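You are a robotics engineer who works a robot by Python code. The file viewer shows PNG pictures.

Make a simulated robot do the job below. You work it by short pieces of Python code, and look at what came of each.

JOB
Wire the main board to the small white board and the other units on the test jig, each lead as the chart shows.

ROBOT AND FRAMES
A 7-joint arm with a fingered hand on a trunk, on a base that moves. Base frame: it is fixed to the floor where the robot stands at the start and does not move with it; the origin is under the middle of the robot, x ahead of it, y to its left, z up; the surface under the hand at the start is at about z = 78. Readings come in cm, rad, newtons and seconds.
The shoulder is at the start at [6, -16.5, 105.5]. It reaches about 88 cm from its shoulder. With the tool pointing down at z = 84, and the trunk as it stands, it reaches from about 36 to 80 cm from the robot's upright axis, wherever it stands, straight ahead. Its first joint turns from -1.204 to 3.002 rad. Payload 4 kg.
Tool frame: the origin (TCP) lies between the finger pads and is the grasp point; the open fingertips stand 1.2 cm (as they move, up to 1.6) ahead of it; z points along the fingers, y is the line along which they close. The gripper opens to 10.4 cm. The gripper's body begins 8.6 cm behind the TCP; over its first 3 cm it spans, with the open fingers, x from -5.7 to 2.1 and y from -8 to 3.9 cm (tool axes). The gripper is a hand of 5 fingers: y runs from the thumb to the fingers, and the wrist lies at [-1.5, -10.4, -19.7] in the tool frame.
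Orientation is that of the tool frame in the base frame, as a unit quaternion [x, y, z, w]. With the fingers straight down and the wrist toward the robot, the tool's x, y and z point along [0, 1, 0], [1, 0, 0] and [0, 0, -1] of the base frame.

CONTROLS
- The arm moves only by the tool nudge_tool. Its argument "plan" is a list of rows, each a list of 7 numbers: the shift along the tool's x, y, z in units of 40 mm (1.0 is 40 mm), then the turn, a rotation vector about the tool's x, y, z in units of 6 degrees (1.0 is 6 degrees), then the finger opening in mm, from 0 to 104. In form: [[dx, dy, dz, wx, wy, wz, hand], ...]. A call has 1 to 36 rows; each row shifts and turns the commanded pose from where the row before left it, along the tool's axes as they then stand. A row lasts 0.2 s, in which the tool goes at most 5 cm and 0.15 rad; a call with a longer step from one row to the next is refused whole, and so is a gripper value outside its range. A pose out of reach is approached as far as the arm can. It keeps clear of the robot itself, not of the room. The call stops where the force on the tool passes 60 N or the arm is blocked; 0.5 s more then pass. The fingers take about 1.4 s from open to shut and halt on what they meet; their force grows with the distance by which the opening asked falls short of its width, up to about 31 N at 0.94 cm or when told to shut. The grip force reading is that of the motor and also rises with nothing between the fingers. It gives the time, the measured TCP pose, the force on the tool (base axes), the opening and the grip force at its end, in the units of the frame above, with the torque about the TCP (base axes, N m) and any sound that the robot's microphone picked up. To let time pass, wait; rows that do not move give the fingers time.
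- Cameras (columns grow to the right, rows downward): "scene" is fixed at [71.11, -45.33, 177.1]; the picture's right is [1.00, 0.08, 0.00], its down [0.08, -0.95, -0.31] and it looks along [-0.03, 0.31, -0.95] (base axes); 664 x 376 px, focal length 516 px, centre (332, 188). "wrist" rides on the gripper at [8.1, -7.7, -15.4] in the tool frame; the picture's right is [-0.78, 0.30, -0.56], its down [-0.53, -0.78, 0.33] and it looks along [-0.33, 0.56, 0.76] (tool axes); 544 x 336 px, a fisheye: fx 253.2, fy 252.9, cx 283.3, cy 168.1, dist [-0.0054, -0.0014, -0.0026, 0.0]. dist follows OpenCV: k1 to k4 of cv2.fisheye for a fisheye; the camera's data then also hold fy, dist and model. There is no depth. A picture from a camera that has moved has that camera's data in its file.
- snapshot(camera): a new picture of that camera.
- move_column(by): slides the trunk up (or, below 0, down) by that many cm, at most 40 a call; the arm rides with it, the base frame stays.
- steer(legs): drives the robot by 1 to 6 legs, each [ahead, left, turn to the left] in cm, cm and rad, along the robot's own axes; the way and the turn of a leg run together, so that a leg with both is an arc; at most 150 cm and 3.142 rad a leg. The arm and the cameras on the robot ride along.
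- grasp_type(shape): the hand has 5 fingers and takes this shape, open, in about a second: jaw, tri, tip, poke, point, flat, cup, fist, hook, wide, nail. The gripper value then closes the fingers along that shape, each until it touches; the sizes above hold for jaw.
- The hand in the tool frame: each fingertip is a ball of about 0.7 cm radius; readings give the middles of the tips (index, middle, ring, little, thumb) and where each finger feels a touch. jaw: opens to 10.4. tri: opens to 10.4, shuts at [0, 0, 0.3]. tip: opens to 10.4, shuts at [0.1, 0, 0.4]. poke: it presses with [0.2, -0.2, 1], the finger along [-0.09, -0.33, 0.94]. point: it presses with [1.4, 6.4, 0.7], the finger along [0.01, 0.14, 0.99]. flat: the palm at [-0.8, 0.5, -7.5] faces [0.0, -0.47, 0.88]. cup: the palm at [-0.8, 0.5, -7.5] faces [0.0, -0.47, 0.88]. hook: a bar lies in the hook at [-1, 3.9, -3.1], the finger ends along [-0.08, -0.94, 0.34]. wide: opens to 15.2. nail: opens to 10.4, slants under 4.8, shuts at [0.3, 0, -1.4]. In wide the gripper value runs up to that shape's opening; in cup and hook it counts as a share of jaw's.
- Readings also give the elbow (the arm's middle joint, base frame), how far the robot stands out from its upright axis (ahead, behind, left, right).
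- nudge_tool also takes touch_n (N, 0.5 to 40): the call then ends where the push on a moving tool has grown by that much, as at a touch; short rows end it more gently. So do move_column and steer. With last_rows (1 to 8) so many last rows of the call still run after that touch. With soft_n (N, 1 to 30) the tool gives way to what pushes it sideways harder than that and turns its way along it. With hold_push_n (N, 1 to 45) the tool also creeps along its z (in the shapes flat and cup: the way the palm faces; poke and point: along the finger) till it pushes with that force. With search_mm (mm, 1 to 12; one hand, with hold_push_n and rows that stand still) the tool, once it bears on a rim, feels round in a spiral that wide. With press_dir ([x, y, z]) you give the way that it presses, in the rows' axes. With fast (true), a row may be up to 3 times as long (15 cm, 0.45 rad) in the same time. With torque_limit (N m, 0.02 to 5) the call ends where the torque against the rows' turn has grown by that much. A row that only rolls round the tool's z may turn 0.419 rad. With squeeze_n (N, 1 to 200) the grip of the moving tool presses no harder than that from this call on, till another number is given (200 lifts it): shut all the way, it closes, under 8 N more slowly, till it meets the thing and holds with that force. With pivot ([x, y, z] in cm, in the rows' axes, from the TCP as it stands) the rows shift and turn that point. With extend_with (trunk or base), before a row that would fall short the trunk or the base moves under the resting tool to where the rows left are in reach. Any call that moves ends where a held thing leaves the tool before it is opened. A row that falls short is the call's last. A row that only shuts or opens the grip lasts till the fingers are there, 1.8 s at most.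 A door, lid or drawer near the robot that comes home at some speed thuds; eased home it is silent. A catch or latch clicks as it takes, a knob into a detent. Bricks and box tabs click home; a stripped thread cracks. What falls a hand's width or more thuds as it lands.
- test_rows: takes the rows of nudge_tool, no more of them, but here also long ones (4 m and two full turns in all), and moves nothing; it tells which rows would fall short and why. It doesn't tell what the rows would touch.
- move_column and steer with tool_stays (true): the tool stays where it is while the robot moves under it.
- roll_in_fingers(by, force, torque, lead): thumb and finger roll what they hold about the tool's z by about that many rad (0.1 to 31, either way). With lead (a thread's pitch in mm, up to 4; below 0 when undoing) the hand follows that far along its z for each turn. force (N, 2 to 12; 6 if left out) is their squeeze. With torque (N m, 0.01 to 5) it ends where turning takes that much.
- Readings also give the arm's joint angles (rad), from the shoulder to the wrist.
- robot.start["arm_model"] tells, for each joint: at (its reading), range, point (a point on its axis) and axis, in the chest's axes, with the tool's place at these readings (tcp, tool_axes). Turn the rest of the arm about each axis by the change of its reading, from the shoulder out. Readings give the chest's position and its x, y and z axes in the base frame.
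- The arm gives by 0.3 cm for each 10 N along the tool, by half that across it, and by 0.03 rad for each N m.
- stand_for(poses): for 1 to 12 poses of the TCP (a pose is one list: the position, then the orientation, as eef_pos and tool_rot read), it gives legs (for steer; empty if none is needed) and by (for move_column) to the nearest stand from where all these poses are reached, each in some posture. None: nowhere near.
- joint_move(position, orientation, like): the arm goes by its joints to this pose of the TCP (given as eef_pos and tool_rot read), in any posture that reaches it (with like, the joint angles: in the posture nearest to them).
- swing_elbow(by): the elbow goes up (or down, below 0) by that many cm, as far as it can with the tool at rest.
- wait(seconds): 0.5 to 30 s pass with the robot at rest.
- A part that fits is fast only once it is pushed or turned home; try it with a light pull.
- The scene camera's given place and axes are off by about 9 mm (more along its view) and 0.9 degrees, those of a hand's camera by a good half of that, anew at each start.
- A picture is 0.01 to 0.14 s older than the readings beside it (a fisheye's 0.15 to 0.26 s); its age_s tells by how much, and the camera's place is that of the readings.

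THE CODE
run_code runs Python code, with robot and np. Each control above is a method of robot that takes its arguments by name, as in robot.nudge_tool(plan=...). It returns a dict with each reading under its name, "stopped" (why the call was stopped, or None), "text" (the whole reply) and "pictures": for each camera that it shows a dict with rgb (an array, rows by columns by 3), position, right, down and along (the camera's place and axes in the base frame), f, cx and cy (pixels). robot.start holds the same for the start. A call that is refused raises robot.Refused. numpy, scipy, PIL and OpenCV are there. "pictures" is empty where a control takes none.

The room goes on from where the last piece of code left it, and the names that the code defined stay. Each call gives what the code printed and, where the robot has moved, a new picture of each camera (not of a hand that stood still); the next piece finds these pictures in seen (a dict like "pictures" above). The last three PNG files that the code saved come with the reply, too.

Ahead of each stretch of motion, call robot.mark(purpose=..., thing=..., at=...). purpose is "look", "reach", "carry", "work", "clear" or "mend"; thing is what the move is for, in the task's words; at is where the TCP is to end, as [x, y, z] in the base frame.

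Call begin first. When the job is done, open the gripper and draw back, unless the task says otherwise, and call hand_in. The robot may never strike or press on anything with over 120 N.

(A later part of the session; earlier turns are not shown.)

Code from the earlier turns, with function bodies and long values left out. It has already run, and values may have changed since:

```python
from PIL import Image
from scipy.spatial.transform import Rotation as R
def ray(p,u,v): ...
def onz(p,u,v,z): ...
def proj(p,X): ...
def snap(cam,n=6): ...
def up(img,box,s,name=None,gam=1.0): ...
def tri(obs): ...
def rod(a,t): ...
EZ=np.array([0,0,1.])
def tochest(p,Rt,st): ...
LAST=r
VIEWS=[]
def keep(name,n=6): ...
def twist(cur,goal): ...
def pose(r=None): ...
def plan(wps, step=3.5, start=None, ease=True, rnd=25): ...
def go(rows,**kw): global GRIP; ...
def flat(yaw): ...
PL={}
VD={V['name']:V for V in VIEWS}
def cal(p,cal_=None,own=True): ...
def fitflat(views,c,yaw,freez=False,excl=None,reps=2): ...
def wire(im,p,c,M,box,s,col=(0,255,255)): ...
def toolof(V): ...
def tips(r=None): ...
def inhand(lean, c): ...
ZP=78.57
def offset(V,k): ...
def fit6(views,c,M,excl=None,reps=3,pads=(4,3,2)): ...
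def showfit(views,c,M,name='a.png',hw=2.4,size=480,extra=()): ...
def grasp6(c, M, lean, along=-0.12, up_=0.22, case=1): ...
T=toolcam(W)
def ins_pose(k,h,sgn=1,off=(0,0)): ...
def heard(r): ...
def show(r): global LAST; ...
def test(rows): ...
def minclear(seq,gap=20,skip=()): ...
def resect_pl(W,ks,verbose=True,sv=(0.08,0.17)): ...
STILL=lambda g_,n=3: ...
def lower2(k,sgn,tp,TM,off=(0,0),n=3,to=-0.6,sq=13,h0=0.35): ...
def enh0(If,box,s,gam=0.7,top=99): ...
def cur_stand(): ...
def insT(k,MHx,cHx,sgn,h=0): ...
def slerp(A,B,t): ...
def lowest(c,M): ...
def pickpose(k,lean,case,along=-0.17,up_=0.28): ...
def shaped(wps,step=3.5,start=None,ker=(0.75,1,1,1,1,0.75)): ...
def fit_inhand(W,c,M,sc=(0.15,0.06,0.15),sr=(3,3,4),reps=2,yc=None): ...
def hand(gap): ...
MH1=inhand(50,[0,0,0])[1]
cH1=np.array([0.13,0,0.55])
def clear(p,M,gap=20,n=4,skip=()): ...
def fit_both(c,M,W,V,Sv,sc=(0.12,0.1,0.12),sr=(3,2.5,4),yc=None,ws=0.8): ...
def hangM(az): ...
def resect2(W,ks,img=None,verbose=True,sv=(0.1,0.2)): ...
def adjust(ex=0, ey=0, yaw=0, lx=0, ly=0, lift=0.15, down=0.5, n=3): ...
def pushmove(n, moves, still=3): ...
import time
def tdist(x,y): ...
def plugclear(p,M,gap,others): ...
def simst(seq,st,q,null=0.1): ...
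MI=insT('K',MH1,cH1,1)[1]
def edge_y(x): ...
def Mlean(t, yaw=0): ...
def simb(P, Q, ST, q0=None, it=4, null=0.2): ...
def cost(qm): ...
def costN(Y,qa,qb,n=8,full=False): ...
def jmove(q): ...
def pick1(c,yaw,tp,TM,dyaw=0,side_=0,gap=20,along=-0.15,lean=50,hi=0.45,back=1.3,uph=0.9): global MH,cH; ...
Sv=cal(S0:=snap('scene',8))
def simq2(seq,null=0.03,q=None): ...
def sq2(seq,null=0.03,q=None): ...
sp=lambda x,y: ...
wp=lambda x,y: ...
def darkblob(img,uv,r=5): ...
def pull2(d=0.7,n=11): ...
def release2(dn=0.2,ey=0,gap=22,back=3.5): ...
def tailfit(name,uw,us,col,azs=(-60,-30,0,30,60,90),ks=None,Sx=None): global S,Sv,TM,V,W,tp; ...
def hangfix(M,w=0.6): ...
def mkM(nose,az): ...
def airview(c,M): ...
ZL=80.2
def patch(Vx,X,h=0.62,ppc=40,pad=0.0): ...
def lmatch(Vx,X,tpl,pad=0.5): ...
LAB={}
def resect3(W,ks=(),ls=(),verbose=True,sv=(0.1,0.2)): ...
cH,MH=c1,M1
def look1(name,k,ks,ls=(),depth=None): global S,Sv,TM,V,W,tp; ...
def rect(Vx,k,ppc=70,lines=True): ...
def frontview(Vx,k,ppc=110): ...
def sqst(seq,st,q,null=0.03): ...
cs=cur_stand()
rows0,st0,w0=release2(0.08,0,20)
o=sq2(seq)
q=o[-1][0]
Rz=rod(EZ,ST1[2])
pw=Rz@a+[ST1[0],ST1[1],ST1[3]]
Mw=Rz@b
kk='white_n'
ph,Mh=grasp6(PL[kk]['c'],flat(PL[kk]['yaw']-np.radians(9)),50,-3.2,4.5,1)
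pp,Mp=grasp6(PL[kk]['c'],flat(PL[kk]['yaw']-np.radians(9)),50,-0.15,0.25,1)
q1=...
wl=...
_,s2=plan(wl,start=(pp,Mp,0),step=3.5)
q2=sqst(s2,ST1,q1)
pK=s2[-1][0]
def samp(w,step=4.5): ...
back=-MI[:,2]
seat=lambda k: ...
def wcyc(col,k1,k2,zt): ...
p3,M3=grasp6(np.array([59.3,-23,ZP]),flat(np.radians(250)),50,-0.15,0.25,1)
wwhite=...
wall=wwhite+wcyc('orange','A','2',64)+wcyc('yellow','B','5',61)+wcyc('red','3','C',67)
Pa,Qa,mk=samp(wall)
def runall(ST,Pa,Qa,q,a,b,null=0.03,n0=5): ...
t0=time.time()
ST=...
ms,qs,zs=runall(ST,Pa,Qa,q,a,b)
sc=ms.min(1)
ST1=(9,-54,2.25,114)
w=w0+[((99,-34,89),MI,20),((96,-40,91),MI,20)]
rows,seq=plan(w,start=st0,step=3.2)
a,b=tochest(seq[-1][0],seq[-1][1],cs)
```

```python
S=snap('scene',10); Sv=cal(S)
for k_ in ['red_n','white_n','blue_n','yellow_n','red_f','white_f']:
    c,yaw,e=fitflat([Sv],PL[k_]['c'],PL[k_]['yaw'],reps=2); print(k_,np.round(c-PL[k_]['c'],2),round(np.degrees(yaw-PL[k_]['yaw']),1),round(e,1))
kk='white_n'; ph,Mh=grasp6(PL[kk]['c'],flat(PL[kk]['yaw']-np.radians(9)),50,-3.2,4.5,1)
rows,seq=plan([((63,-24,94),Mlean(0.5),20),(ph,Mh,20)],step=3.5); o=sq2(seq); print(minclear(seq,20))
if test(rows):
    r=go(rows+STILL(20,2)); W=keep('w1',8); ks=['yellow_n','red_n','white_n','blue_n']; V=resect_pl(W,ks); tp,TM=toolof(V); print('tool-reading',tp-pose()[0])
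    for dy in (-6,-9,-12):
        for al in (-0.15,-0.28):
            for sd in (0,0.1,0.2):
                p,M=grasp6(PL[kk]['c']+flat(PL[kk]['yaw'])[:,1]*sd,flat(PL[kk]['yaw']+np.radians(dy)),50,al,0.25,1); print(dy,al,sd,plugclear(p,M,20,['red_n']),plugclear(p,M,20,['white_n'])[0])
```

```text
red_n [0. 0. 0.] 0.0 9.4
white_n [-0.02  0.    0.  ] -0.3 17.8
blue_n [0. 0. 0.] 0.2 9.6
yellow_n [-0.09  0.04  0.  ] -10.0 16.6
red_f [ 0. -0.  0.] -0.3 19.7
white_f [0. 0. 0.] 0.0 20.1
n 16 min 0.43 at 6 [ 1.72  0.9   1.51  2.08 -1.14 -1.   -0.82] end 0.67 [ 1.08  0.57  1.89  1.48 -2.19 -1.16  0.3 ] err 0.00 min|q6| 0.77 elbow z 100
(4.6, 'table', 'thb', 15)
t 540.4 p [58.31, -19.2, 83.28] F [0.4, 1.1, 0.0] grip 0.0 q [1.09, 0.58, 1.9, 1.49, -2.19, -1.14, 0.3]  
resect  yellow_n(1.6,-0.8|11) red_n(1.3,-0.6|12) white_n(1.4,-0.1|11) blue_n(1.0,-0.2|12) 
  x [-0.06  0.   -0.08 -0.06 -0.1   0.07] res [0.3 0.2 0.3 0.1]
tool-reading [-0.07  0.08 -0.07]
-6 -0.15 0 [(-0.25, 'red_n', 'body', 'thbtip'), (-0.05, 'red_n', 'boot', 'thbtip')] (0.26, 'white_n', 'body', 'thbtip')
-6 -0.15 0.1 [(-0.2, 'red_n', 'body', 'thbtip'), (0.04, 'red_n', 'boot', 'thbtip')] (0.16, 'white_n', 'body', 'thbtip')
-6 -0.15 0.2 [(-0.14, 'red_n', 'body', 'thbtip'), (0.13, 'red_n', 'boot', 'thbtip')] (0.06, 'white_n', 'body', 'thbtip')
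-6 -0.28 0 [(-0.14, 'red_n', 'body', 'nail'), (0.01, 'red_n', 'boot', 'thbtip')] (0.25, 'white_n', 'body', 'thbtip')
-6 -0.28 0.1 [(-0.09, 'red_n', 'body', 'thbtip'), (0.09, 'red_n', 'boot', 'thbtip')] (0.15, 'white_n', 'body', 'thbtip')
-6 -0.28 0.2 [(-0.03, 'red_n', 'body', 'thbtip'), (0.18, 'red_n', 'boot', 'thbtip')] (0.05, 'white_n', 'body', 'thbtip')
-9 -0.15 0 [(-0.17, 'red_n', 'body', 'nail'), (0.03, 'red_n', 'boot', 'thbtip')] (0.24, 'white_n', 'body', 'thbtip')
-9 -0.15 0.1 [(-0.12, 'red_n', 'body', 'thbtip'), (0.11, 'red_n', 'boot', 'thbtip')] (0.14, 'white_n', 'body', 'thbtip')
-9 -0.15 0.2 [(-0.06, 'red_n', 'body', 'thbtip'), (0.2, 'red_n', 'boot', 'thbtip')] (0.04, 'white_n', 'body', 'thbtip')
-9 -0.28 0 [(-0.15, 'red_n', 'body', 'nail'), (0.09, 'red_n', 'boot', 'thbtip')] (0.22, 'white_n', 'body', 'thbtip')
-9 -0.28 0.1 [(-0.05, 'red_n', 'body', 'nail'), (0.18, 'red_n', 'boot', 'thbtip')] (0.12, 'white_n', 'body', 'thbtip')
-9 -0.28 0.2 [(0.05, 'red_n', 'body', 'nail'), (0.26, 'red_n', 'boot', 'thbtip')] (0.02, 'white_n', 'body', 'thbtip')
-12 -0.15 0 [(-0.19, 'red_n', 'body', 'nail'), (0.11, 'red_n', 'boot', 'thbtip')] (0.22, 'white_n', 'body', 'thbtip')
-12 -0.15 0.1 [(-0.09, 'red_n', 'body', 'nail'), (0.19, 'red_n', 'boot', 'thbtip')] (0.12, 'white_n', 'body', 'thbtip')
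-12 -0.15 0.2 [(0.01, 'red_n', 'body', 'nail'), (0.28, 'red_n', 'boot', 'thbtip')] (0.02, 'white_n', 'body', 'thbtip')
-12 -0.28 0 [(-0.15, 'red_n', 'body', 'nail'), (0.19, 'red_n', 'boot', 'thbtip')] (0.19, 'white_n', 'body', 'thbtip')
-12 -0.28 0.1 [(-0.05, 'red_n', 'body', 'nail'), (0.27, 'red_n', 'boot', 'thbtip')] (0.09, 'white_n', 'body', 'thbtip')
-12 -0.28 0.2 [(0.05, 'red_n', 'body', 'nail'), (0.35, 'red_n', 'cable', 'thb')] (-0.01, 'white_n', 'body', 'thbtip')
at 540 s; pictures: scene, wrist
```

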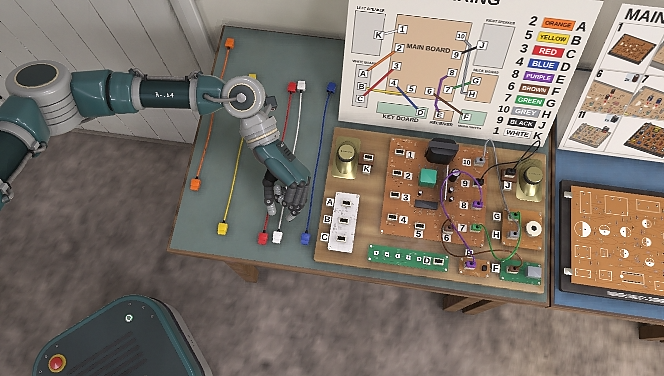

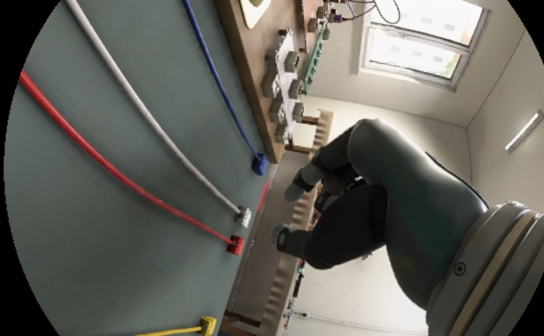

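```python
def pickpic(name,c):
    global W,S,Sv
    W=keep(name,6); S=snap('scene',4); Sv=cal(S); u,v=proj(Sv,c).astype(int)
    im=enh0(W['rgb'],(240,170,320,250),8,0.7); wire(im,T,cH,MH,(240,170,320,250),8); b=up(S['rgb'],(u-20,v-22,u+20,v+18),16,None,0.8).copy(); wire(b,Sv,c,LASTM,(u-20,v-22,u+20,v+18),16)
    Image.fromarray(np.hstack([im,b])).save('a.png')
LASTM=flat(PL[kk]['yaw'])
pick1(PL[kk]['c'],PL[kk]['yaw'],tp,TM,dyaw=-4,side_=0.08,gap=20,along=-0.1,hi=0.38,back=1.6,uph=0.15); pickpic('w2',PL[kk]['c'])
```

```text
t 541.5 p [57.68, -20.31, 79.36] F [0.3, -1.0, 0.2] grip 0.1 q [1.04, 0.52, 1.99, 1.54, -2.14, -1.01, 0.29]  
t 543.9 p [57.83, -22.01, 79.05] F [-0.8, 0.8, 1.7] grip 0.1 q [1.03, 0.51, 2.02, 1.58, -2.11, -0.96, 0.25]  STOP stopped in row 9: the force on the tool changed by as much a
tips mid in plug frame [-0.17  0.24  0.13] touch [[0.25, 1.86, 1.3], None, None, None, None]
at 544 s; pictures: scene, wrist, a.png
```

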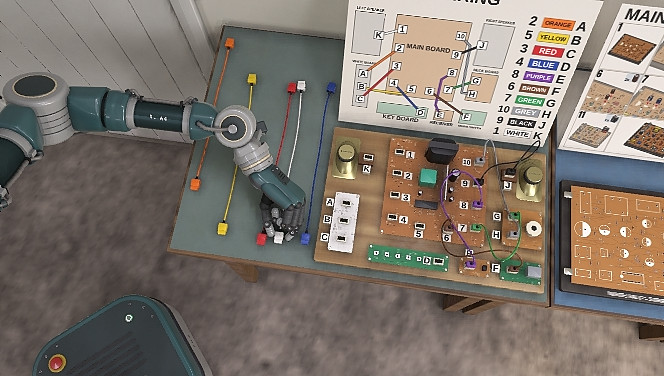

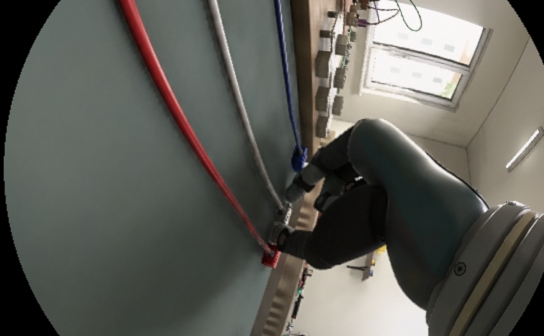

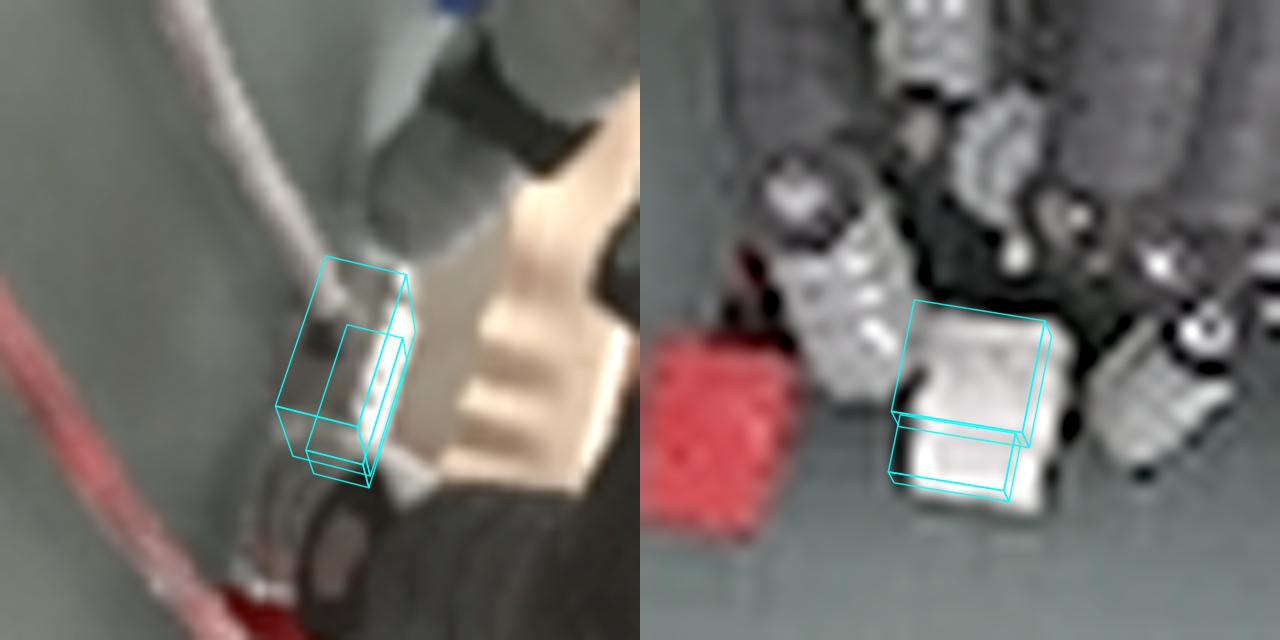

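```python
r=go([[0,0,0,0,0,0,0]]+STILL(0,1),squeeze_n=12.5); tips(); pickpic('w3',PL[kk]['c']+np.array([0.2,-0.15,0]))
```

```text
t 545.0 p [57.83, -22.13, 78.95] F [0.4, -0.3, 2.2] grip 11.0 q [1.03, 0.51, 2.02, 1.58, -2.11, -0.96, 0.25]  
tips [0.01, 1.13, 0.42] [-0.05, -1.3, 0.18] touch [[0.12, 0.93, 0.58], None, None, None, [-0.01, -0.82, 0.34]]
at 545 s; pictures: scene, wrist, a.png
```

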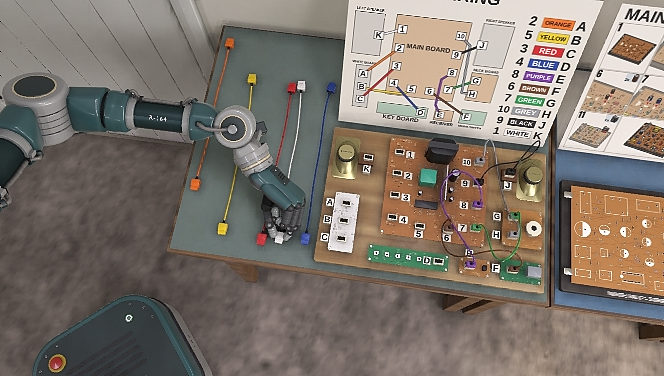

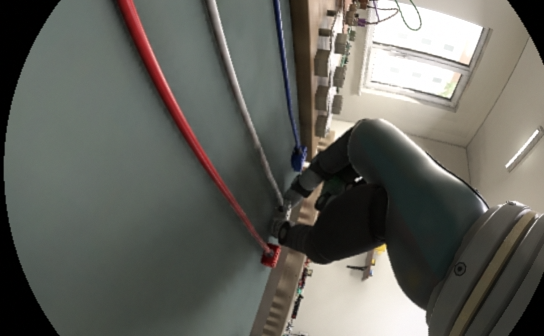

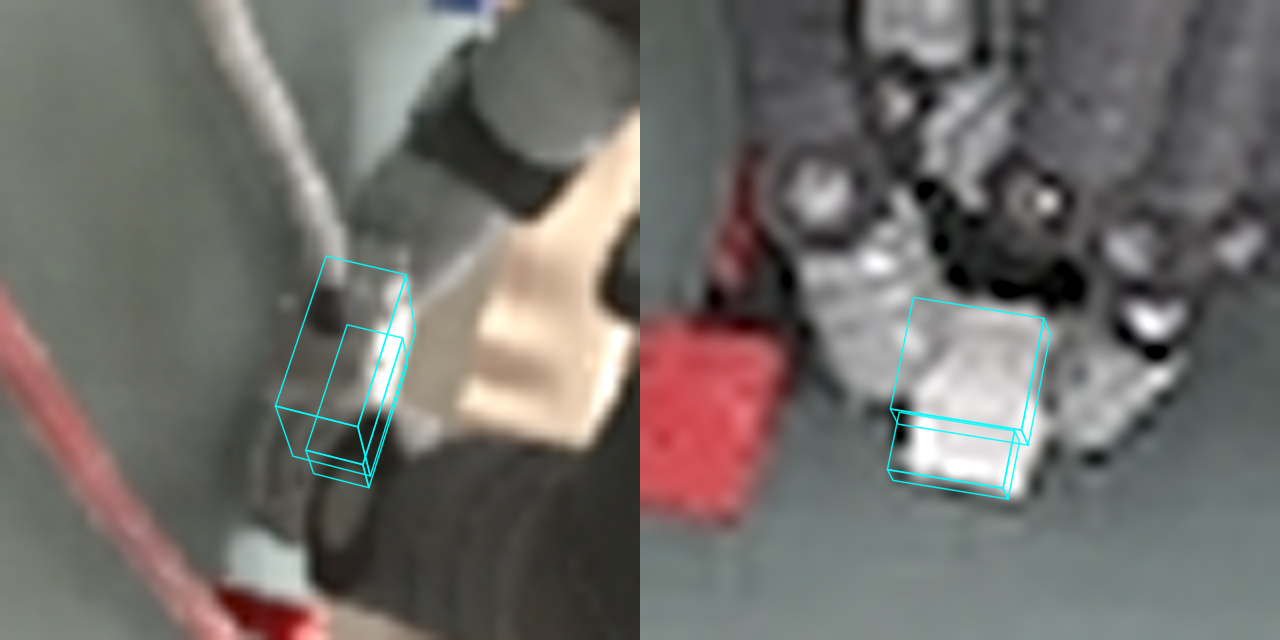

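```python
p0,M0=pose()
w1=[(p0+[0,0.3,2],M0,0),(p0+[0.3,9,17],Mlean(0.12),0),((58.8,-6,109),Mlean(0.25),0),((58.8,-9,111),Mlean(0.28),0),((59.2,-29.3,111),Mlean(0.3),0)]
rows,seq=shaped(w1,step=3.2); o=sq2(seq)
if test(rows):
    robot.mark(purpose="carry",thing="white lead's first plug to socket K",at=[float(v) for v in seat('K')+EZ*1.6])
    r=go(rows); tips()
    for i in range(3): Wx=snap('wrist',2)
    W=keep('w4',4); S=snap('scene',4); Sv=cal(S); V=cal(W,own=False); X=np.array([59.3,-25.6,82]); print(proj(V,X),proj(Sv,X))
    u,v=proj(V,X).astype(int); a=up(W['rgb'],(u-40,v-40,u+40,v+40),9,None,0.8); u,v=proj(Sv,X).astype(int); b=up(S['rgb'],(u-40,v-40,u+40,v+40),9,None,0.8); Image.fromarray(np.hstack([a,b])).save('a.png')
```

```text
n 24 min 0.47 at 23 [ 1.78  0.73  1.01  2.04 -1.84 -1.12 -0.71] end 0.47 [ 1.78  0.73  1.01  2.04 -1.84 -1.12 -0.71] err 0.00 min|q6| 0.98 elbow z 98
t 550.3 p [59.37, -29.47, 111.05] F [-0.3, -0.5, -0.1] grip 5.3 q [1.96, 0.67, 0.99, 2.04, -1.95, -0.97, -0.67]  
tips [0.09, 1.17, 0.49] [0.14, -1.39, 0.35] touch [[0.02, 0.62, 0.49], None, None, None, [0.09, -0.9, 0.33]]
[119.21 193.23] [283.18 248.47]
at 555 s; pictures: scene, wrist, a.png
```

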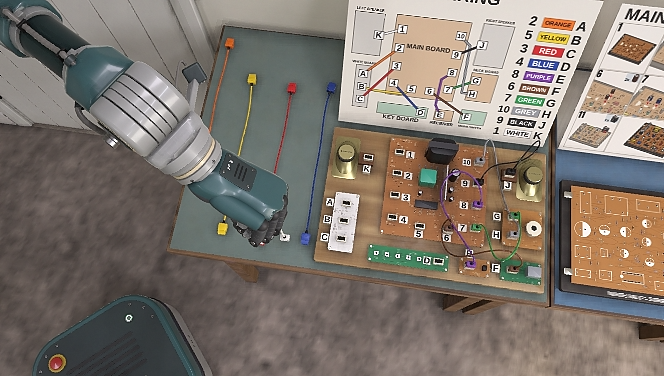

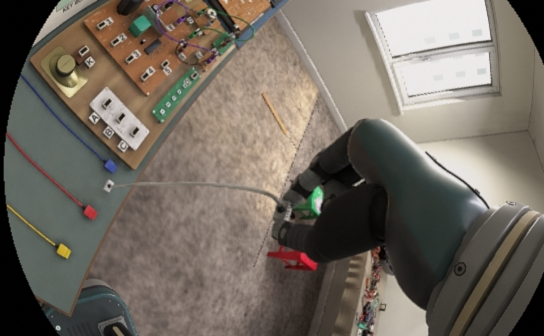

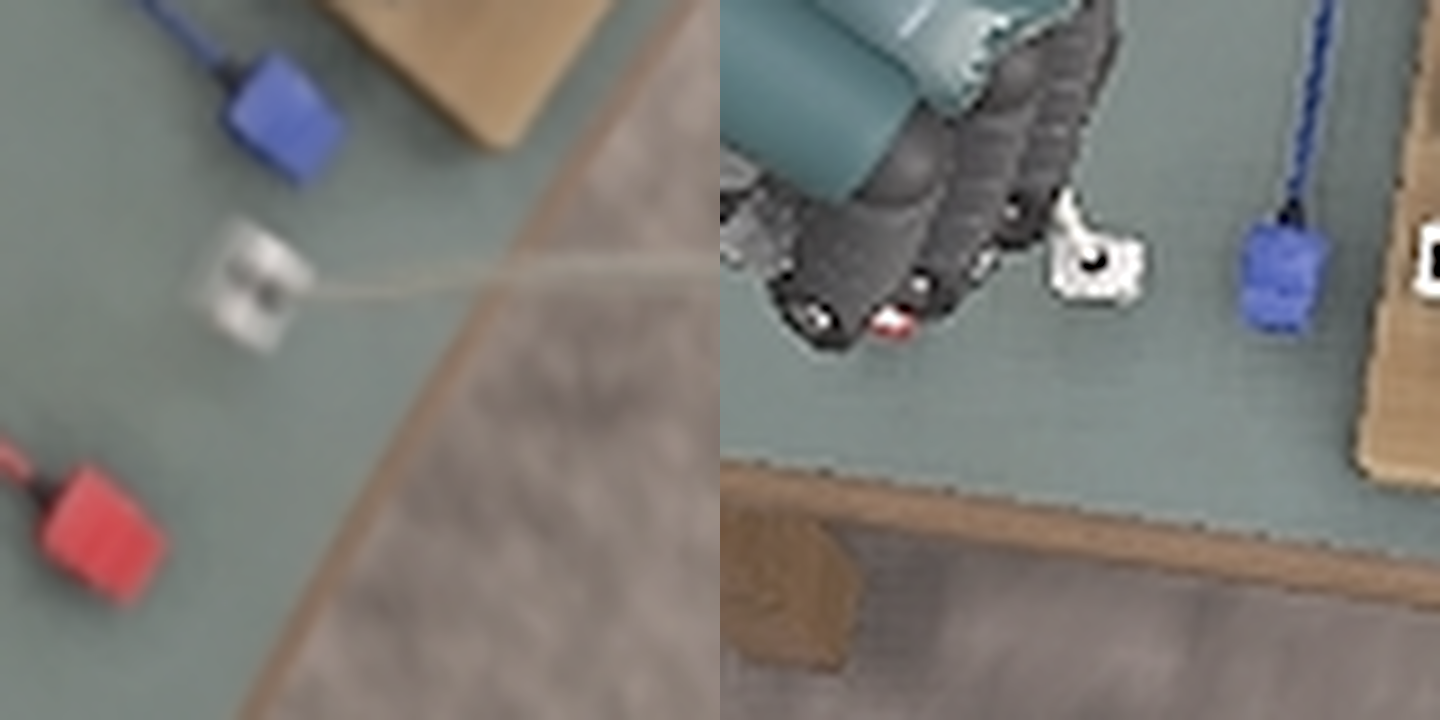

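```python
W=keep('w5',6); S=snap('scene',6); Sv=cal(S); V=resect3(W,['A','B','C','K','1','2','3','4','5']); tp,TM=toolof(V)
X,res=tri([(V,*darkblob(W['rgb'],(108,185),3)),(Sv,*darkblob(S['rgb'],(284.5,237),2))]); print(X,np.ravel(res),W['sd'])
c,M,e=fit6([V,Sv],X-EZ*0.85,hangM(-3)); print(c,np.round(M[:,0],2),np.degrees(np.arctan2(M[1,1],M[0,1])),e,lowest(c,M),'tool',tp); showfit([V,Sv],c,M,size=500)
```

```text
resect3  A(-0.94) B(-0.95) C(-0.94) K(-0.84) 1(-0.84) 2(-0.86) 3(-0.86) 4(-0.87) 5(-0.87) res [0.2 0.1 0.1 0.1 0.1 0.1 0.1 0.2 0.1]
[ 59.27 -23.4   82.08] [ 0.   0.2  0.1 -0.1] 4.149865496836664
[ 59.25 -23.37  81.91] [ 0.05 -0.03 -1.  ] 2.14506924019985 10.818737827431118 80.46793599754866 tool [ 59.35 -29.45 111.07]
at 555 s; pictures: a.png
```

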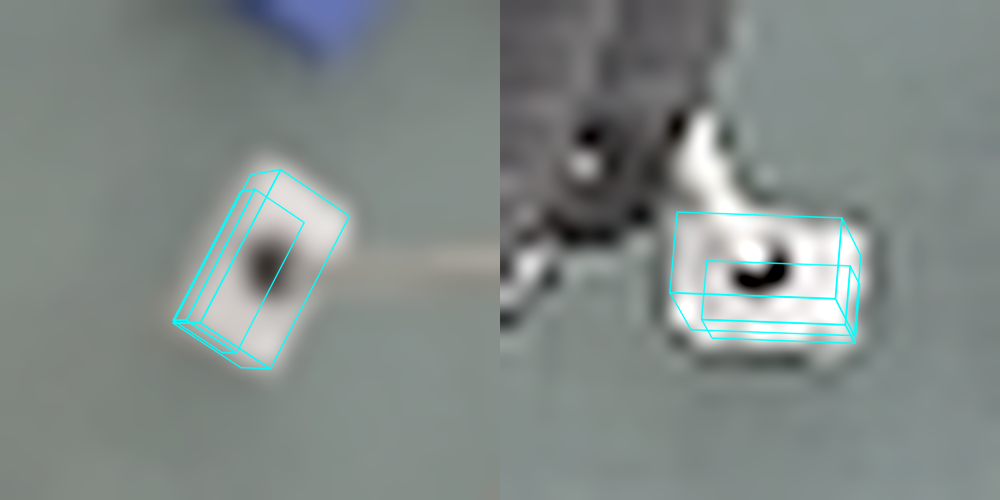

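```python
c1,M1=fit_inhand(W,np.array([0.1,-0.1,0.62]),MH1,sc=(0.15,0.1,0.15),sr=(4,4,4),yc=-0.1); print(c1,M1)
cH=np.array([0.1,-0.1,0.66]); MH=MH1.copy(); phK=ins_pose('K',1.1,1)[0]
wa=[((58.9,-28.8,109.2),Mlean(0.3),0),((58.8,-23,106.6),Mlean(0.36),0)]
wb_=[((59.6,-15,101),Mlean(0.5),0),((65.5,-10,94),Mlean(0.78),0),((73,-8.5,87),MI,0),(phK,MI,0)]
r1,s1=plan(wa,step=1.3,ease=False,rnd=6); r2,s2=plan(wb_,start=s1[-1],step=2.8); o=sq2(s1+s2); print(minclear(s1+s2,16))
if test(r1+r2): r=go(r1+r2+STILL(0,2),squeeze_n=13); tips()
```

```text
inhand dx [ 0.04 -0.01 -0.01 -2.12 -5.1   2.5 ] e 14.1
[ 0.14 -0.11  0.61] [[-0.71  0.06 -0.7 ]
 [ 0.05  1.    0.03]
 [ 0.71 -0.01 -0.71]]
n 23 min 0.45 at 1 [ 1.9   0.64  1.08  2.06 -1.92 -0.95 -0.63] end 0.69 [ 1.96  1.2   1.87  1.53 -0.55 -0.81 -0.96] err 0.00 min|q6| 0.81 elbow z 117
(1.35, 'spkL', 'nail', 22)
t 560.4 p [73.66, -5.98, 84.22] F [0.9, 0.3, 0.3] grip 5.8 q [2.01, 1.2, 1.84, 1.54, -0.55, -0.81, -0.98]  
tips [0.09, 1.17, 0.49] [-0.07, -1.41, 0.38] touch [[-0.03, 0.68, 0.46], None, None, None, [-0.01, -0.85, 0.25]]
at 561 s; pictures: scene, wrist
```

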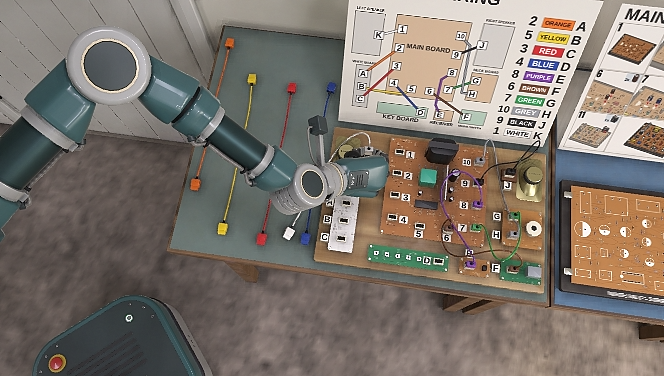

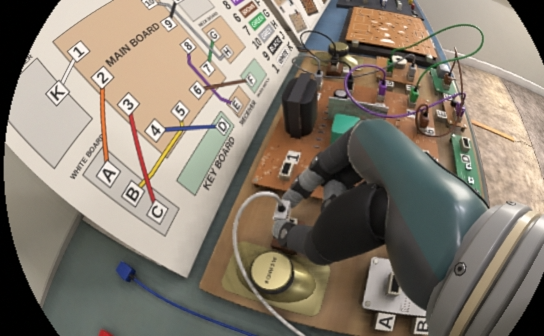

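```python
W=keep('wK1',10); VD['wK1']=W; S=snap('scene',8); Sv=cal(S); byname={w_['name']:w_ for w_ in VIEWS}
Vw5=resect3(byname['w5'],['A','B','C','K','1','2','3','4','5'],verbose=False); Vb6=resect2(VD['b6'],['1','2','3','5'],verbose=False); Vb1=resect3(byname['bt1'],['D','5','4','F'],verbose=False); Vs0=cal(S0)
gl={'1':(1061,660),'2':(1055,770),'3':(1048,879),'4':(1041,989),'5':(1114,1053),'K':(854,752),'A':(692,932),'B':(687,1017),'C':(683,1103),'D':(1157,1172)}
for k_,(u,v) in gl.items():
    X=onz(Vs0,*proj(Vs0,np.array([38+u/24,24-v/24,78.6])),ZL); Vt=Vb6 if k_ in '1235' else Vw5; tpl=patch(Vt,X); obs=[];s=''
    for Vx in (Vw5,Vb6,Vb1,Vs0,Vs0):
        uv=proj(Vx,X)
        if not(8<uv[0]<Vx['rgb'].shape[1]-8 and 8<uv[1]<Vx['rgb'].shape[0]-8): s+='  -  '; continue
        uv,q=lmatch(Vx,X,tpl); s+=' %.2f'%q
        if q>0.8: obs.append((Vx,*uv))
    A=np.zeros((3,3)); b=np.zeros(3)
    for p_,u_,v_ in obs:
        d=ray(p_,u_,v_); Mx=np.eye(3)-np.outer(d,d); A+=Mx; b+=Mx@np.array(p_['position'])
    A[2,2]+=1; b[2]+=ZL; Y=np.linalg.solve(A,b); LAB[k_]=(Y,tpl); print(k_,s,np.round(Y,2),np.round(Y-X,2),[round(float(np.linalg.norm(proj(p_,Y)-[u_,v_])),1) for p_,u_,v_ in obs])
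V=resect3(W,['1','A'],['1','A','B','D']); yc=(W['tips'][0][1]+W['tips'][4][1])/2+0.015
cH,MH=fit_both(np.array([0.1,-0.1,0.66]),MH1,W,V,Sv,sc=(0.15,0.08,0.15),sr=(3,4,3),yc=yc); print(cH,MH,'tips',[np.round(MH.T@(W['tips'][i]-cH),2) for i in(0,4)]); tp,TM=offset(V,'K')
```

```text
1  0.91 1.00 0.89 0.93 0.93 [82.03 -4.17 80.19] [ 0.01  0.01 -0.01] [0.1, 0.1, 0.4, 0.1, 0.1]
2  0.89 1.00 0.77 0.94 0.94 [81.77 -8.7  80.21] [-0.   -0.01  0.01] [0.1, 0.1, 0.0, 0.0]
3  0.77 1.00 0.77 0.88 0.88 [ 81.49 -13.15  80.2 ] [ 0.01 -0.    0.  ] [0.1, 0.0, 0.0]
4  1.00 0.78 0.83 0.80 0.80 [ 81.2  -17.65  80.2 ] [0.   0.01 0.  ] [0.1, 0.2, 0.0, 0.0]
5  0.77 1.00 0.92 0.94 0.94 [ 84.2  -20.28  80.21] [0.01 0.   0.01] [0.1, 0.1, 0.0, 0.0]
K  1.00  -    -   0.84 0.84 [73.52 -7.93 80.21] [-0.02  0.01  0.01] [0.1, 0.1, 0.1]
A  1.00  -    -   0.90 0.90 [ 66.89 -15.31  80.2 ] [-0.    0.01  0.  ] [0.1, 0.0, 0.0]
B  1.00  -    -   0.80 0.80 [ 66.69 -18.81  80.2 ] [0. 0. 0.] [0.0]
C  1.00  -    -   0.83 0.83 [ 66.53 -22.33  80.2 ] [-0.  0.  0.] [0.0, 0.0, 0.0]
D  1.00 0.58 0.64 0.63 0.63 [ 85.95 -25.16  80.2 ] [ 0. -0. -0.] [0.0]
resect3  1(-0.94) A(-0.72) L1(0.97) LA(0.88) LB(0.76) LD(0.78) res [0.1 0.1 0.1]
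both dx [ 0.1  -0.02 -0.03  0.8  -3.68  0.45  0.01  0.01  0.  ] e [np.float64(11.9), np.float64(16.8)]
[ 0.2  -0.12  0.63] [[-0.69 -0.01 -0.72]
 [ 0.01  1.   -0.01]
 [ 0.72 -0.02 -0.69]] tips [array([-0.02,  1.29,  0.16]), array([-0.  , -1.28,  0.39])]
nose tip - socket (ex,ey,z): -0.15 0.23 1.32  nose lean x 0.4 y -3.5 yaw -0.8  tool-reading [ 0.04  0.04 -0.04]
at 566 s; pictures: a.png
```

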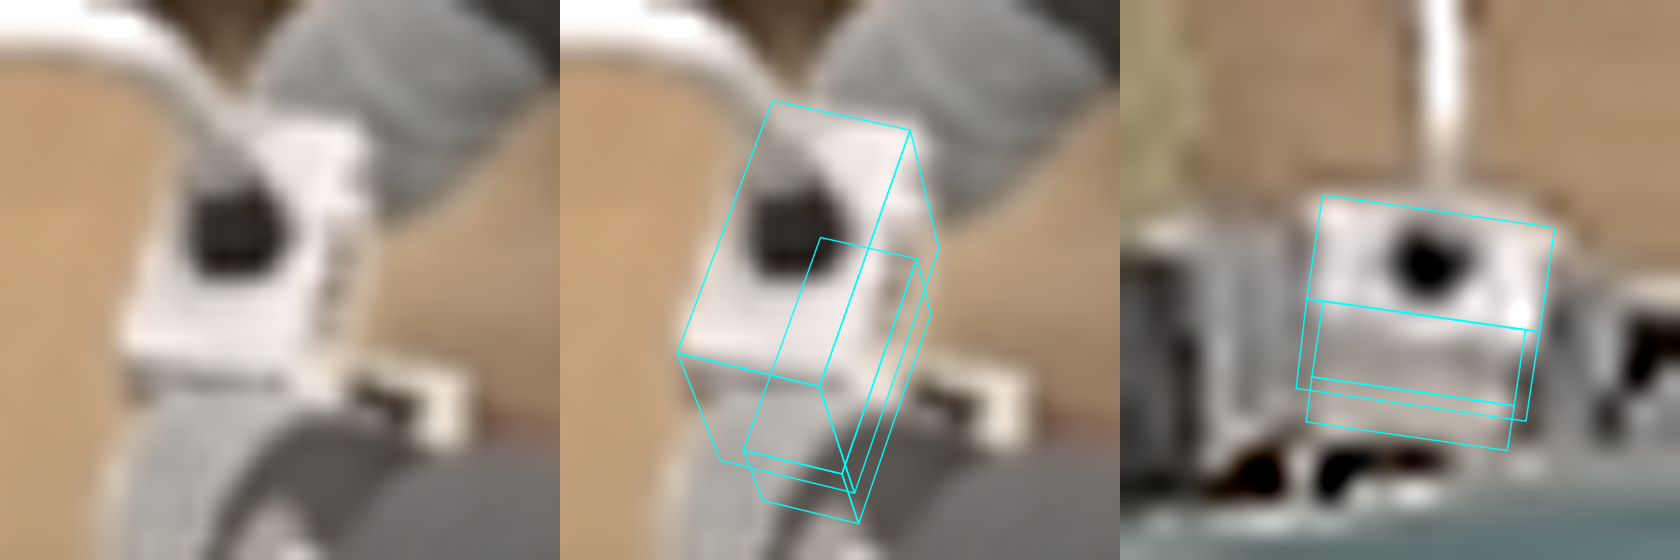

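```python
print(clear(*ins_pose('K',-0.85,1),16,4,skip=('SK',)))
C,Rr,N=hand(16); p,M=ins_pose('K',-0.85,1); Pw=p+C@M.T; rr=np.linalg.norm(Pw[:,:2]-[69.3,-5.2],axis=1)-1.6; dd=np.hypot(np.maximum(rr,0),np.maximum(Pw[:,2]-82.2,0))-Rr; print('magnet',dd.min(),N[dd.argmin()])
robot.mark(purpose="work",thing="white lead's plug into socket K",at=[float(v) for v in p])
zr=lower2('K',1,tp,TM,sq=13.5); look1('wK2','K',['1','A'],['1','A','B'])
```

```text
[(0.22, 'spkL', 'thb'), (0.41, 'Kb', 'nail'), (0.9, 'coneL', 'thbtip'), (1.14, 'Klab', 'thbtip')]
magnet 0.4146927079837578 thb
t 569.0 p [73.82, -6.39, 82.6] F [-0.7, -0.2, 1.1] grip 10.1 q [2.02, 1.27, 1.89, 1.51, -0.49, -0.88, -1.05]  STOP stopped in row 14: the force on the tool changed by as much 
depth -0.26 []
nose tip - socket (ex,ey,z): 0.01 -0.05 -0.26  nose lean x -0.2 y 0.2 yaw 0.0  tool-reading [ 0.04  0.04 -0.04]
tips [0.09, 1.06, 0.4] [0.03, -1.3, 0.24] touch [[0.07, 0.72, 0.37], None, None, None, [0.02, -0.91, 0.25]]
at 569 s; pictures: scene, wrist, a.png
```

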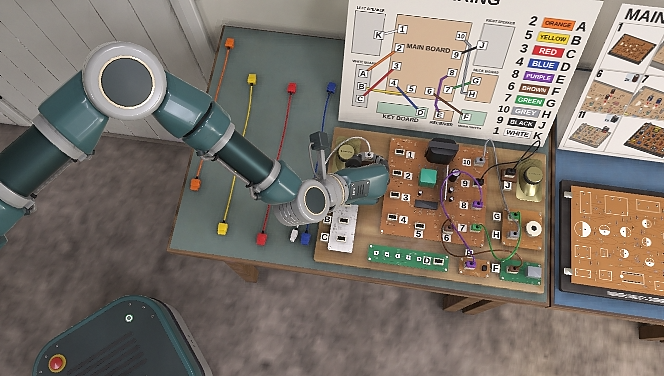

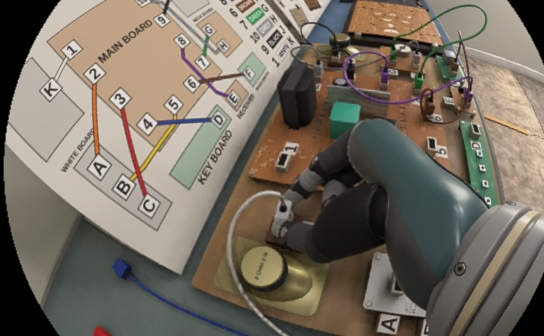

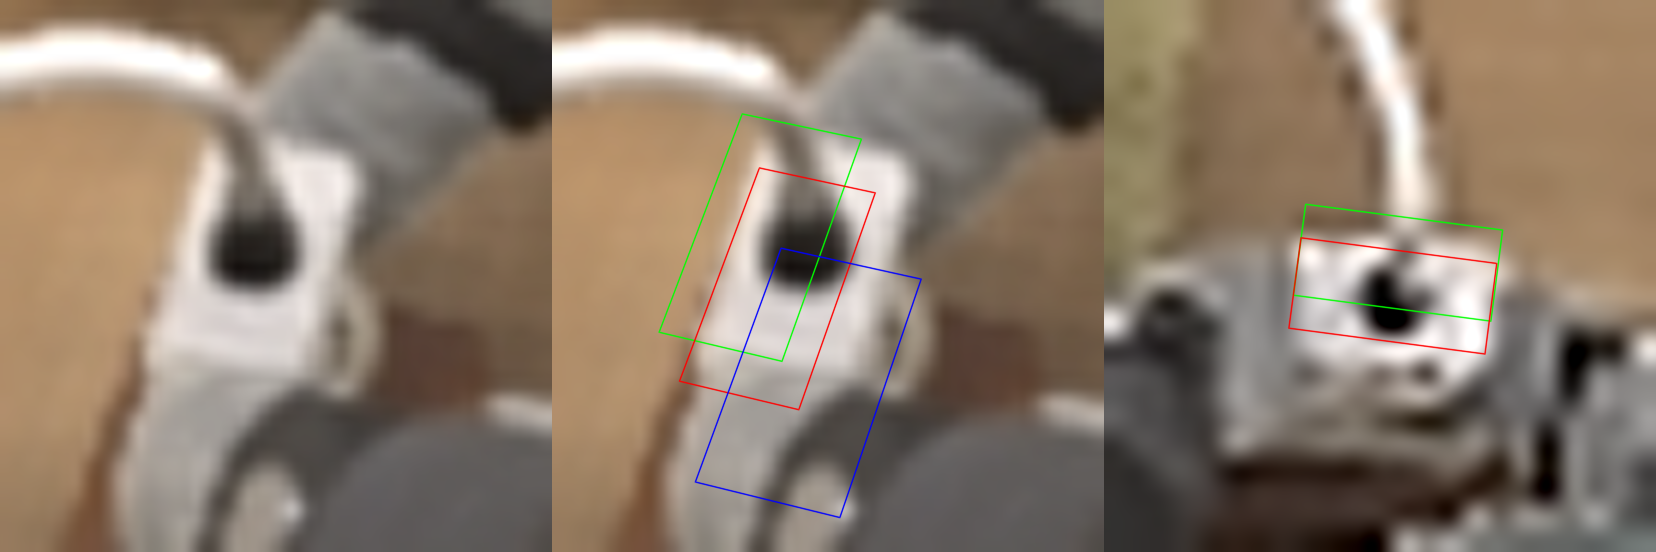

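```python
yc=(W['tips'][0][1]+W['tips'][4][1])/2+0.015
for l0 in (52,60):
    c1,M1=fit_both(np.array([0.1,-0.1,0.5]),inhand(l0,cH)[1],W,V,Sv,sc=(0.2,0.08,0.2),sr=(3,8,3),yc=yc); print(c1,'lean',np.degrees(np.arcsin(M1[2,0])),'tips',[np.round(M1.T@(W['tips'][i]-c1),2) for i in(0,4)])
    old=(cH,MH); cH,MH=c1,M1; offset(V,'K'); cH,MH=old
```

```text
both dx [ 0.09 -0.03  0.05 -0.84  2.59 -0.44  0.02 -0.01  0.01] e [np.float64(10.5), np.float64(21.9)]
[ 0.19 -0.13  0.55] lean 54.5877664882879 tips [array([-0.07,  1.18,  0.18]), array([-0.15, -1.18,  0.29])]
nose tip - socket (ex,ey,z): -0.02 0.08 -0.20  nose lean x -1.2 y 8.4 yaw 1.7  tool-reading [ 0.04  0.04 -0.04]
both dx [ 0.1  -0.04  0.02 -0.8  -4.89 -0.18  0.01 -0.01  0.01] e [np.float64(10.2), np.float64(22.1)]
[ 0.2  -0.14  0.52] lean 55.10589838375208 tips [array([-0.03,  1.2 ,  0.18]), array([-0.13, -1.17,  0.29])]
nose tip - socket (ex,ey,z): -0.02 0.08 -0.16  nose lean x -0.9 y 8.9 yaw 1.7  tool-reading [ 0.04  0.04 -0.04]
at 569 s; pictures: a.png
```

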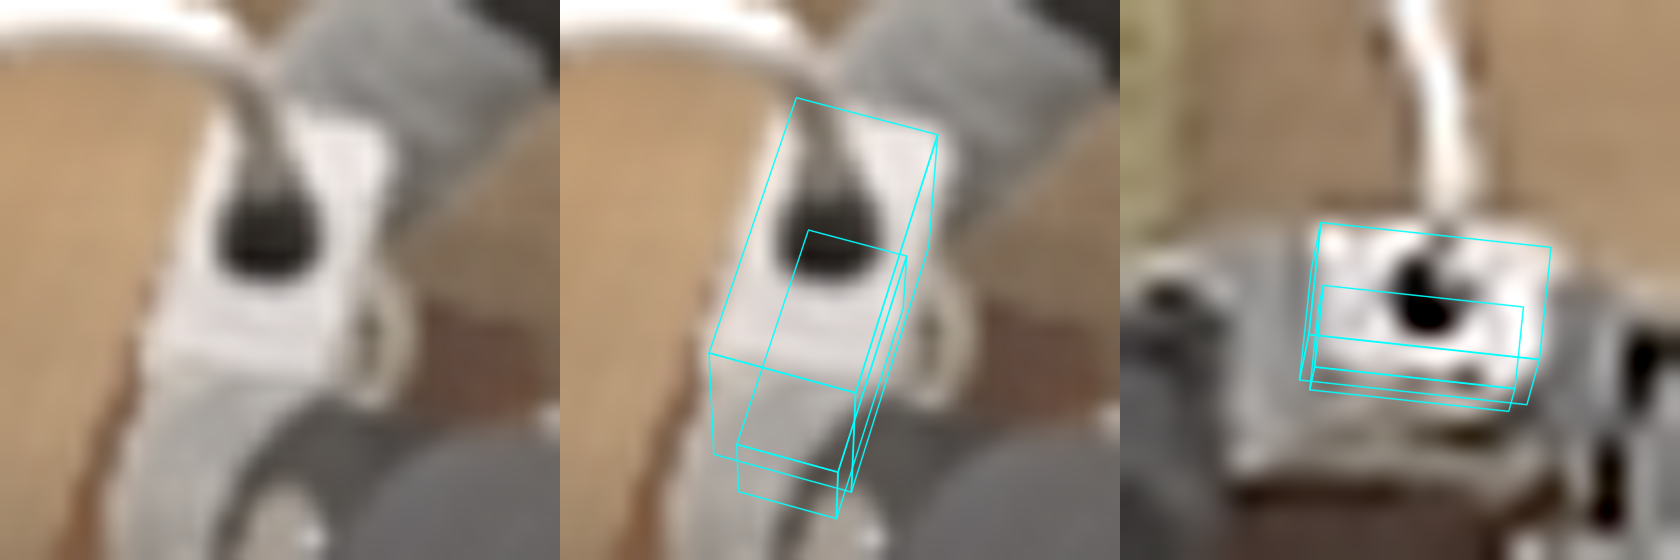

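```python
import inspect
print(cH,c1); print(MH); print(M1)
cH,MH=c1,M1
look1('wK2','K',['K','A','B','1','2','3'],['K','A','B','1','2','3'])
print(LAST['text'])
```

```text
[ 0.2  -0.12  0.63] [ 0.2  -0.14  0.52]
[[-0.69 -0.01 -0.72]
 [ 0.01  1.   -0.01]
 [ 0.72 -0.02 -0.69]]
[[-0.57  0.01 -0.82]
 [-0.    1.    0.01]
 [ 0.82  0.01 -0.57]]
nose tip - socket (ex,ey,z): -0.02 0.08 -0.16  nose lean x -0.9 y 8.9 yaw 1.7  tool-reading [ 0.04  0.04 -0.04]
tips [0.09, 1.06, 0.4] [0.03, -1.3, 0.24] touch [[0.07, 0.72, 0.37], None, None, None, [0.02, -0.91, 0.25]]
t: 569.0
eef_pos: [73.82, -6.39, 82.6]
tool_rot: [0.671, 0.641, 0.266, -0.262]
wrist_force: [-0.7, -0.2, 1.1]
wrist_torque: [0.02, 0.02, -0.02]
finger_gap: 0.84
grip_force: 10.1
shape: tip
fingertips: [[0.09, 1.06, 0.4], [-0.81, -0.23, -5.89], [-2.48, -0.44, -6.55], [-3.75, -0.46, -7.12], [0.03, -1.3, 0.24]]
touch: [[0.07, 0.72, 0.37], -, -, -, [0.02, -0.91, 0.25]]
joint angles: [2.016, 1.271, 1.892, 1.513, -0.49, -0.876, -1.047]
elbow: [39.55, -12.71, 117.06]
joints allow a turn about the tool's z of: [2.094, -2.094]
trunk travel left (down, up): [-63.7, 27.3]
robot x, y, heading: [9.44, -54.21, 2.247]
stands out: [24.0, 24.0, 24.0, 82.3]
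chest position: [10.11, -53.92, 114.28]
chest axes: [[-0.6227, 0.7825, 0.0], [-0.7825, -0.6227, 0.0046], [0.0037, 0.0029, 1.0]]
stopped in row 14: the force on the tool changed by as much as was asked; the commanded pose now lies on the row's line, as far along as the tool got
at 569 s; pictures: a.png
```

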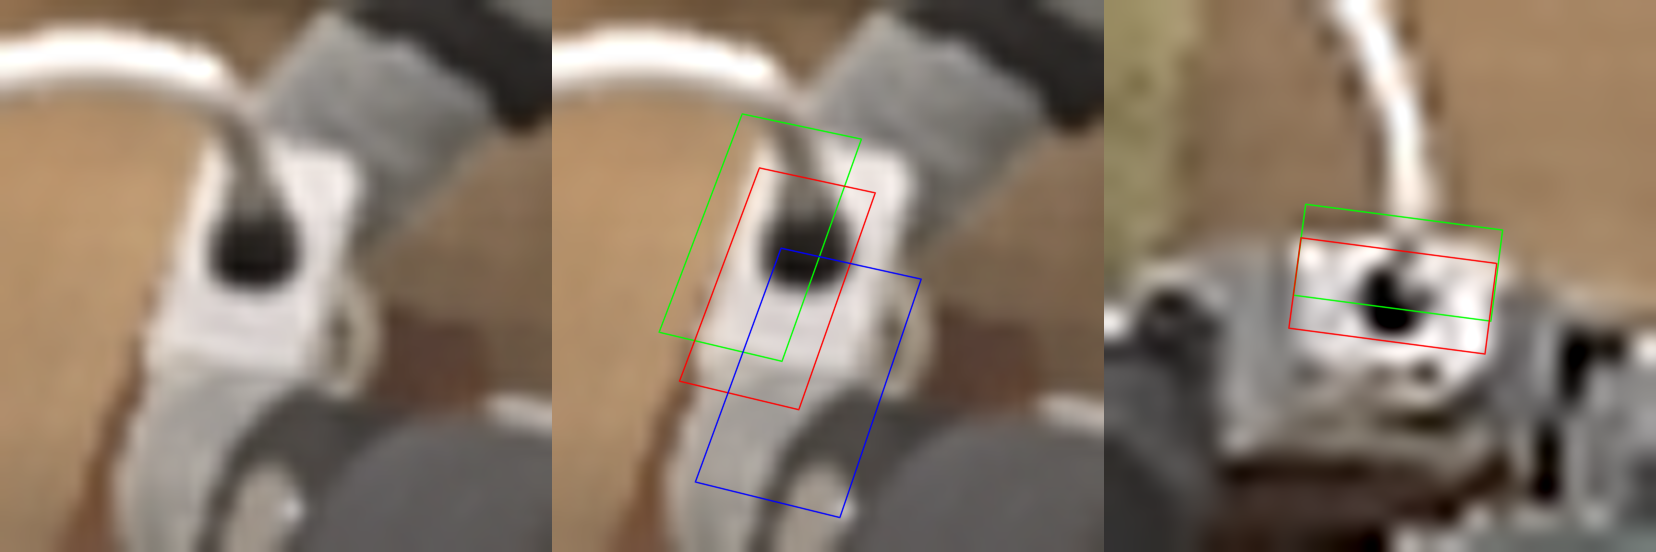

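```python
robot.mark(purpose='work',thing='white plug into socket K',at=[73.8,-6.2,82.0])
r=adjust(ey=-0.06,ly=-8,yaw=-1,lift=0.06,down=0.6,n=3.5)
print(heard(r))
look1('wK3','K',['K','A','B','1','2','3'],['K','A','B','1','2','3'])
```

```text
t 571.1 p [73.83, -6.3, 82.58] F [0.8, -0.6, 2.6] grip 12.5 q [2.0, 1.21, 1.87, 1.51, -0.6, -0.73, -0.98]  STOP stopped in row 8: the force on the tool changed by as much a
nose moved ex 0.02 ey -0.14 z -0.10
[]
nose tip - socket (ex,ey,z): -0.01 0.02 -0.27  nose lean x -0.7 y 1.2 yaw 0.7  tool-reading [ 0.04  0.11 -0.05]
tips [0.09, 1.06, 0.4] [0.05, -1.32, 0.25] touch [[0.13, 0.7, 0.39], None, None, None, [0.14, -0.98, 0.31]]
at 571 s; pictures: scene, wrist, a.png
```

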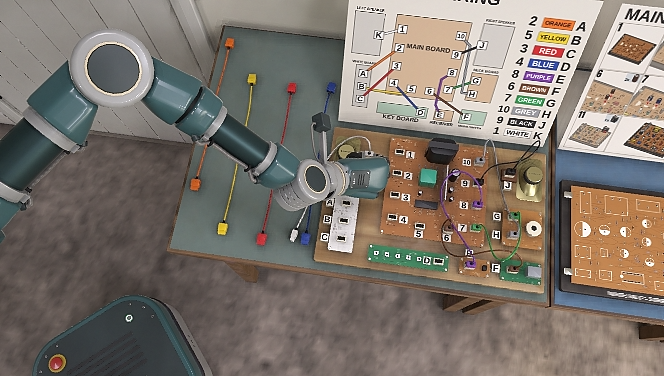

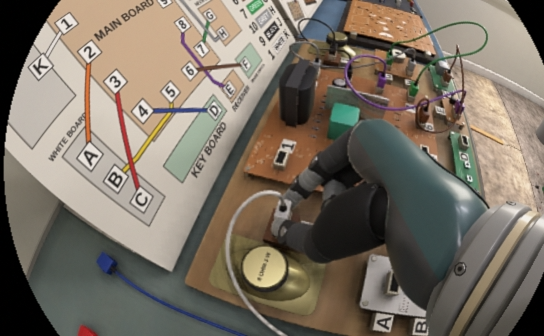

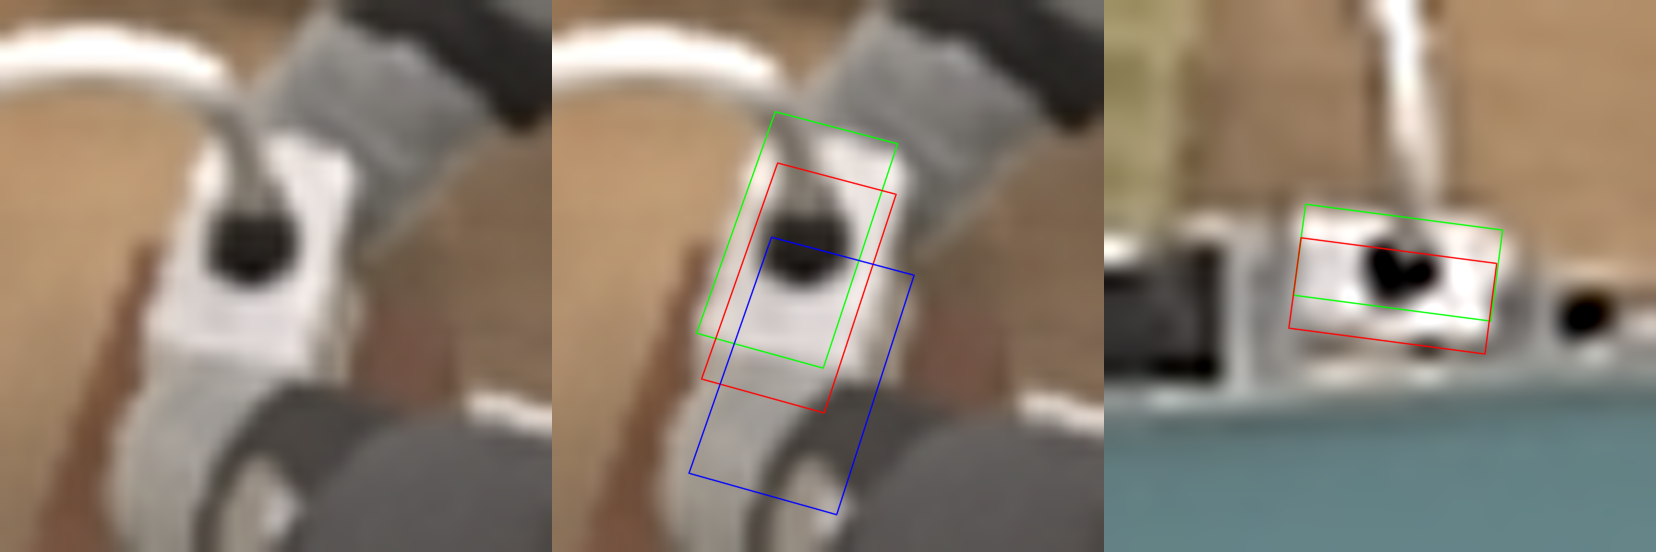

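```python
zr=pose()[0][2]+0.27
r=pushmove(11,[(0,0,0)],4); print(heard(r))
look1('wK4','K',['K','A','B','1','2','3'],['K','A','B','1','2','3'])
```

```text
t 572.3 p [73.64, -6.43, 82.18] F [-1.8, -1.6, 6.7] grip 13.8 q [2.0, 1.22, 1.89, 1.5, -0.59, -0.73, -1.0]  
push 11: depth -0.67 moved ex -0.18 ey -0.14 dz -0.40
[]
nose tip - socket (ex,ey,z): -0.04 -0.06 -0.58  nose lean x -0.5 y 1.4 yaw 0.6  tool-reading [0.19 0.16 0.05]
tips [0.46, 1.0, 0.4] [0.15, -1.25, 0.24] touch [[0.46, 0.74, 0.41], None, None, None, [0.29, -1.0, 0.31]]
at 572 s; pictures: scene, wrist, a.png
```

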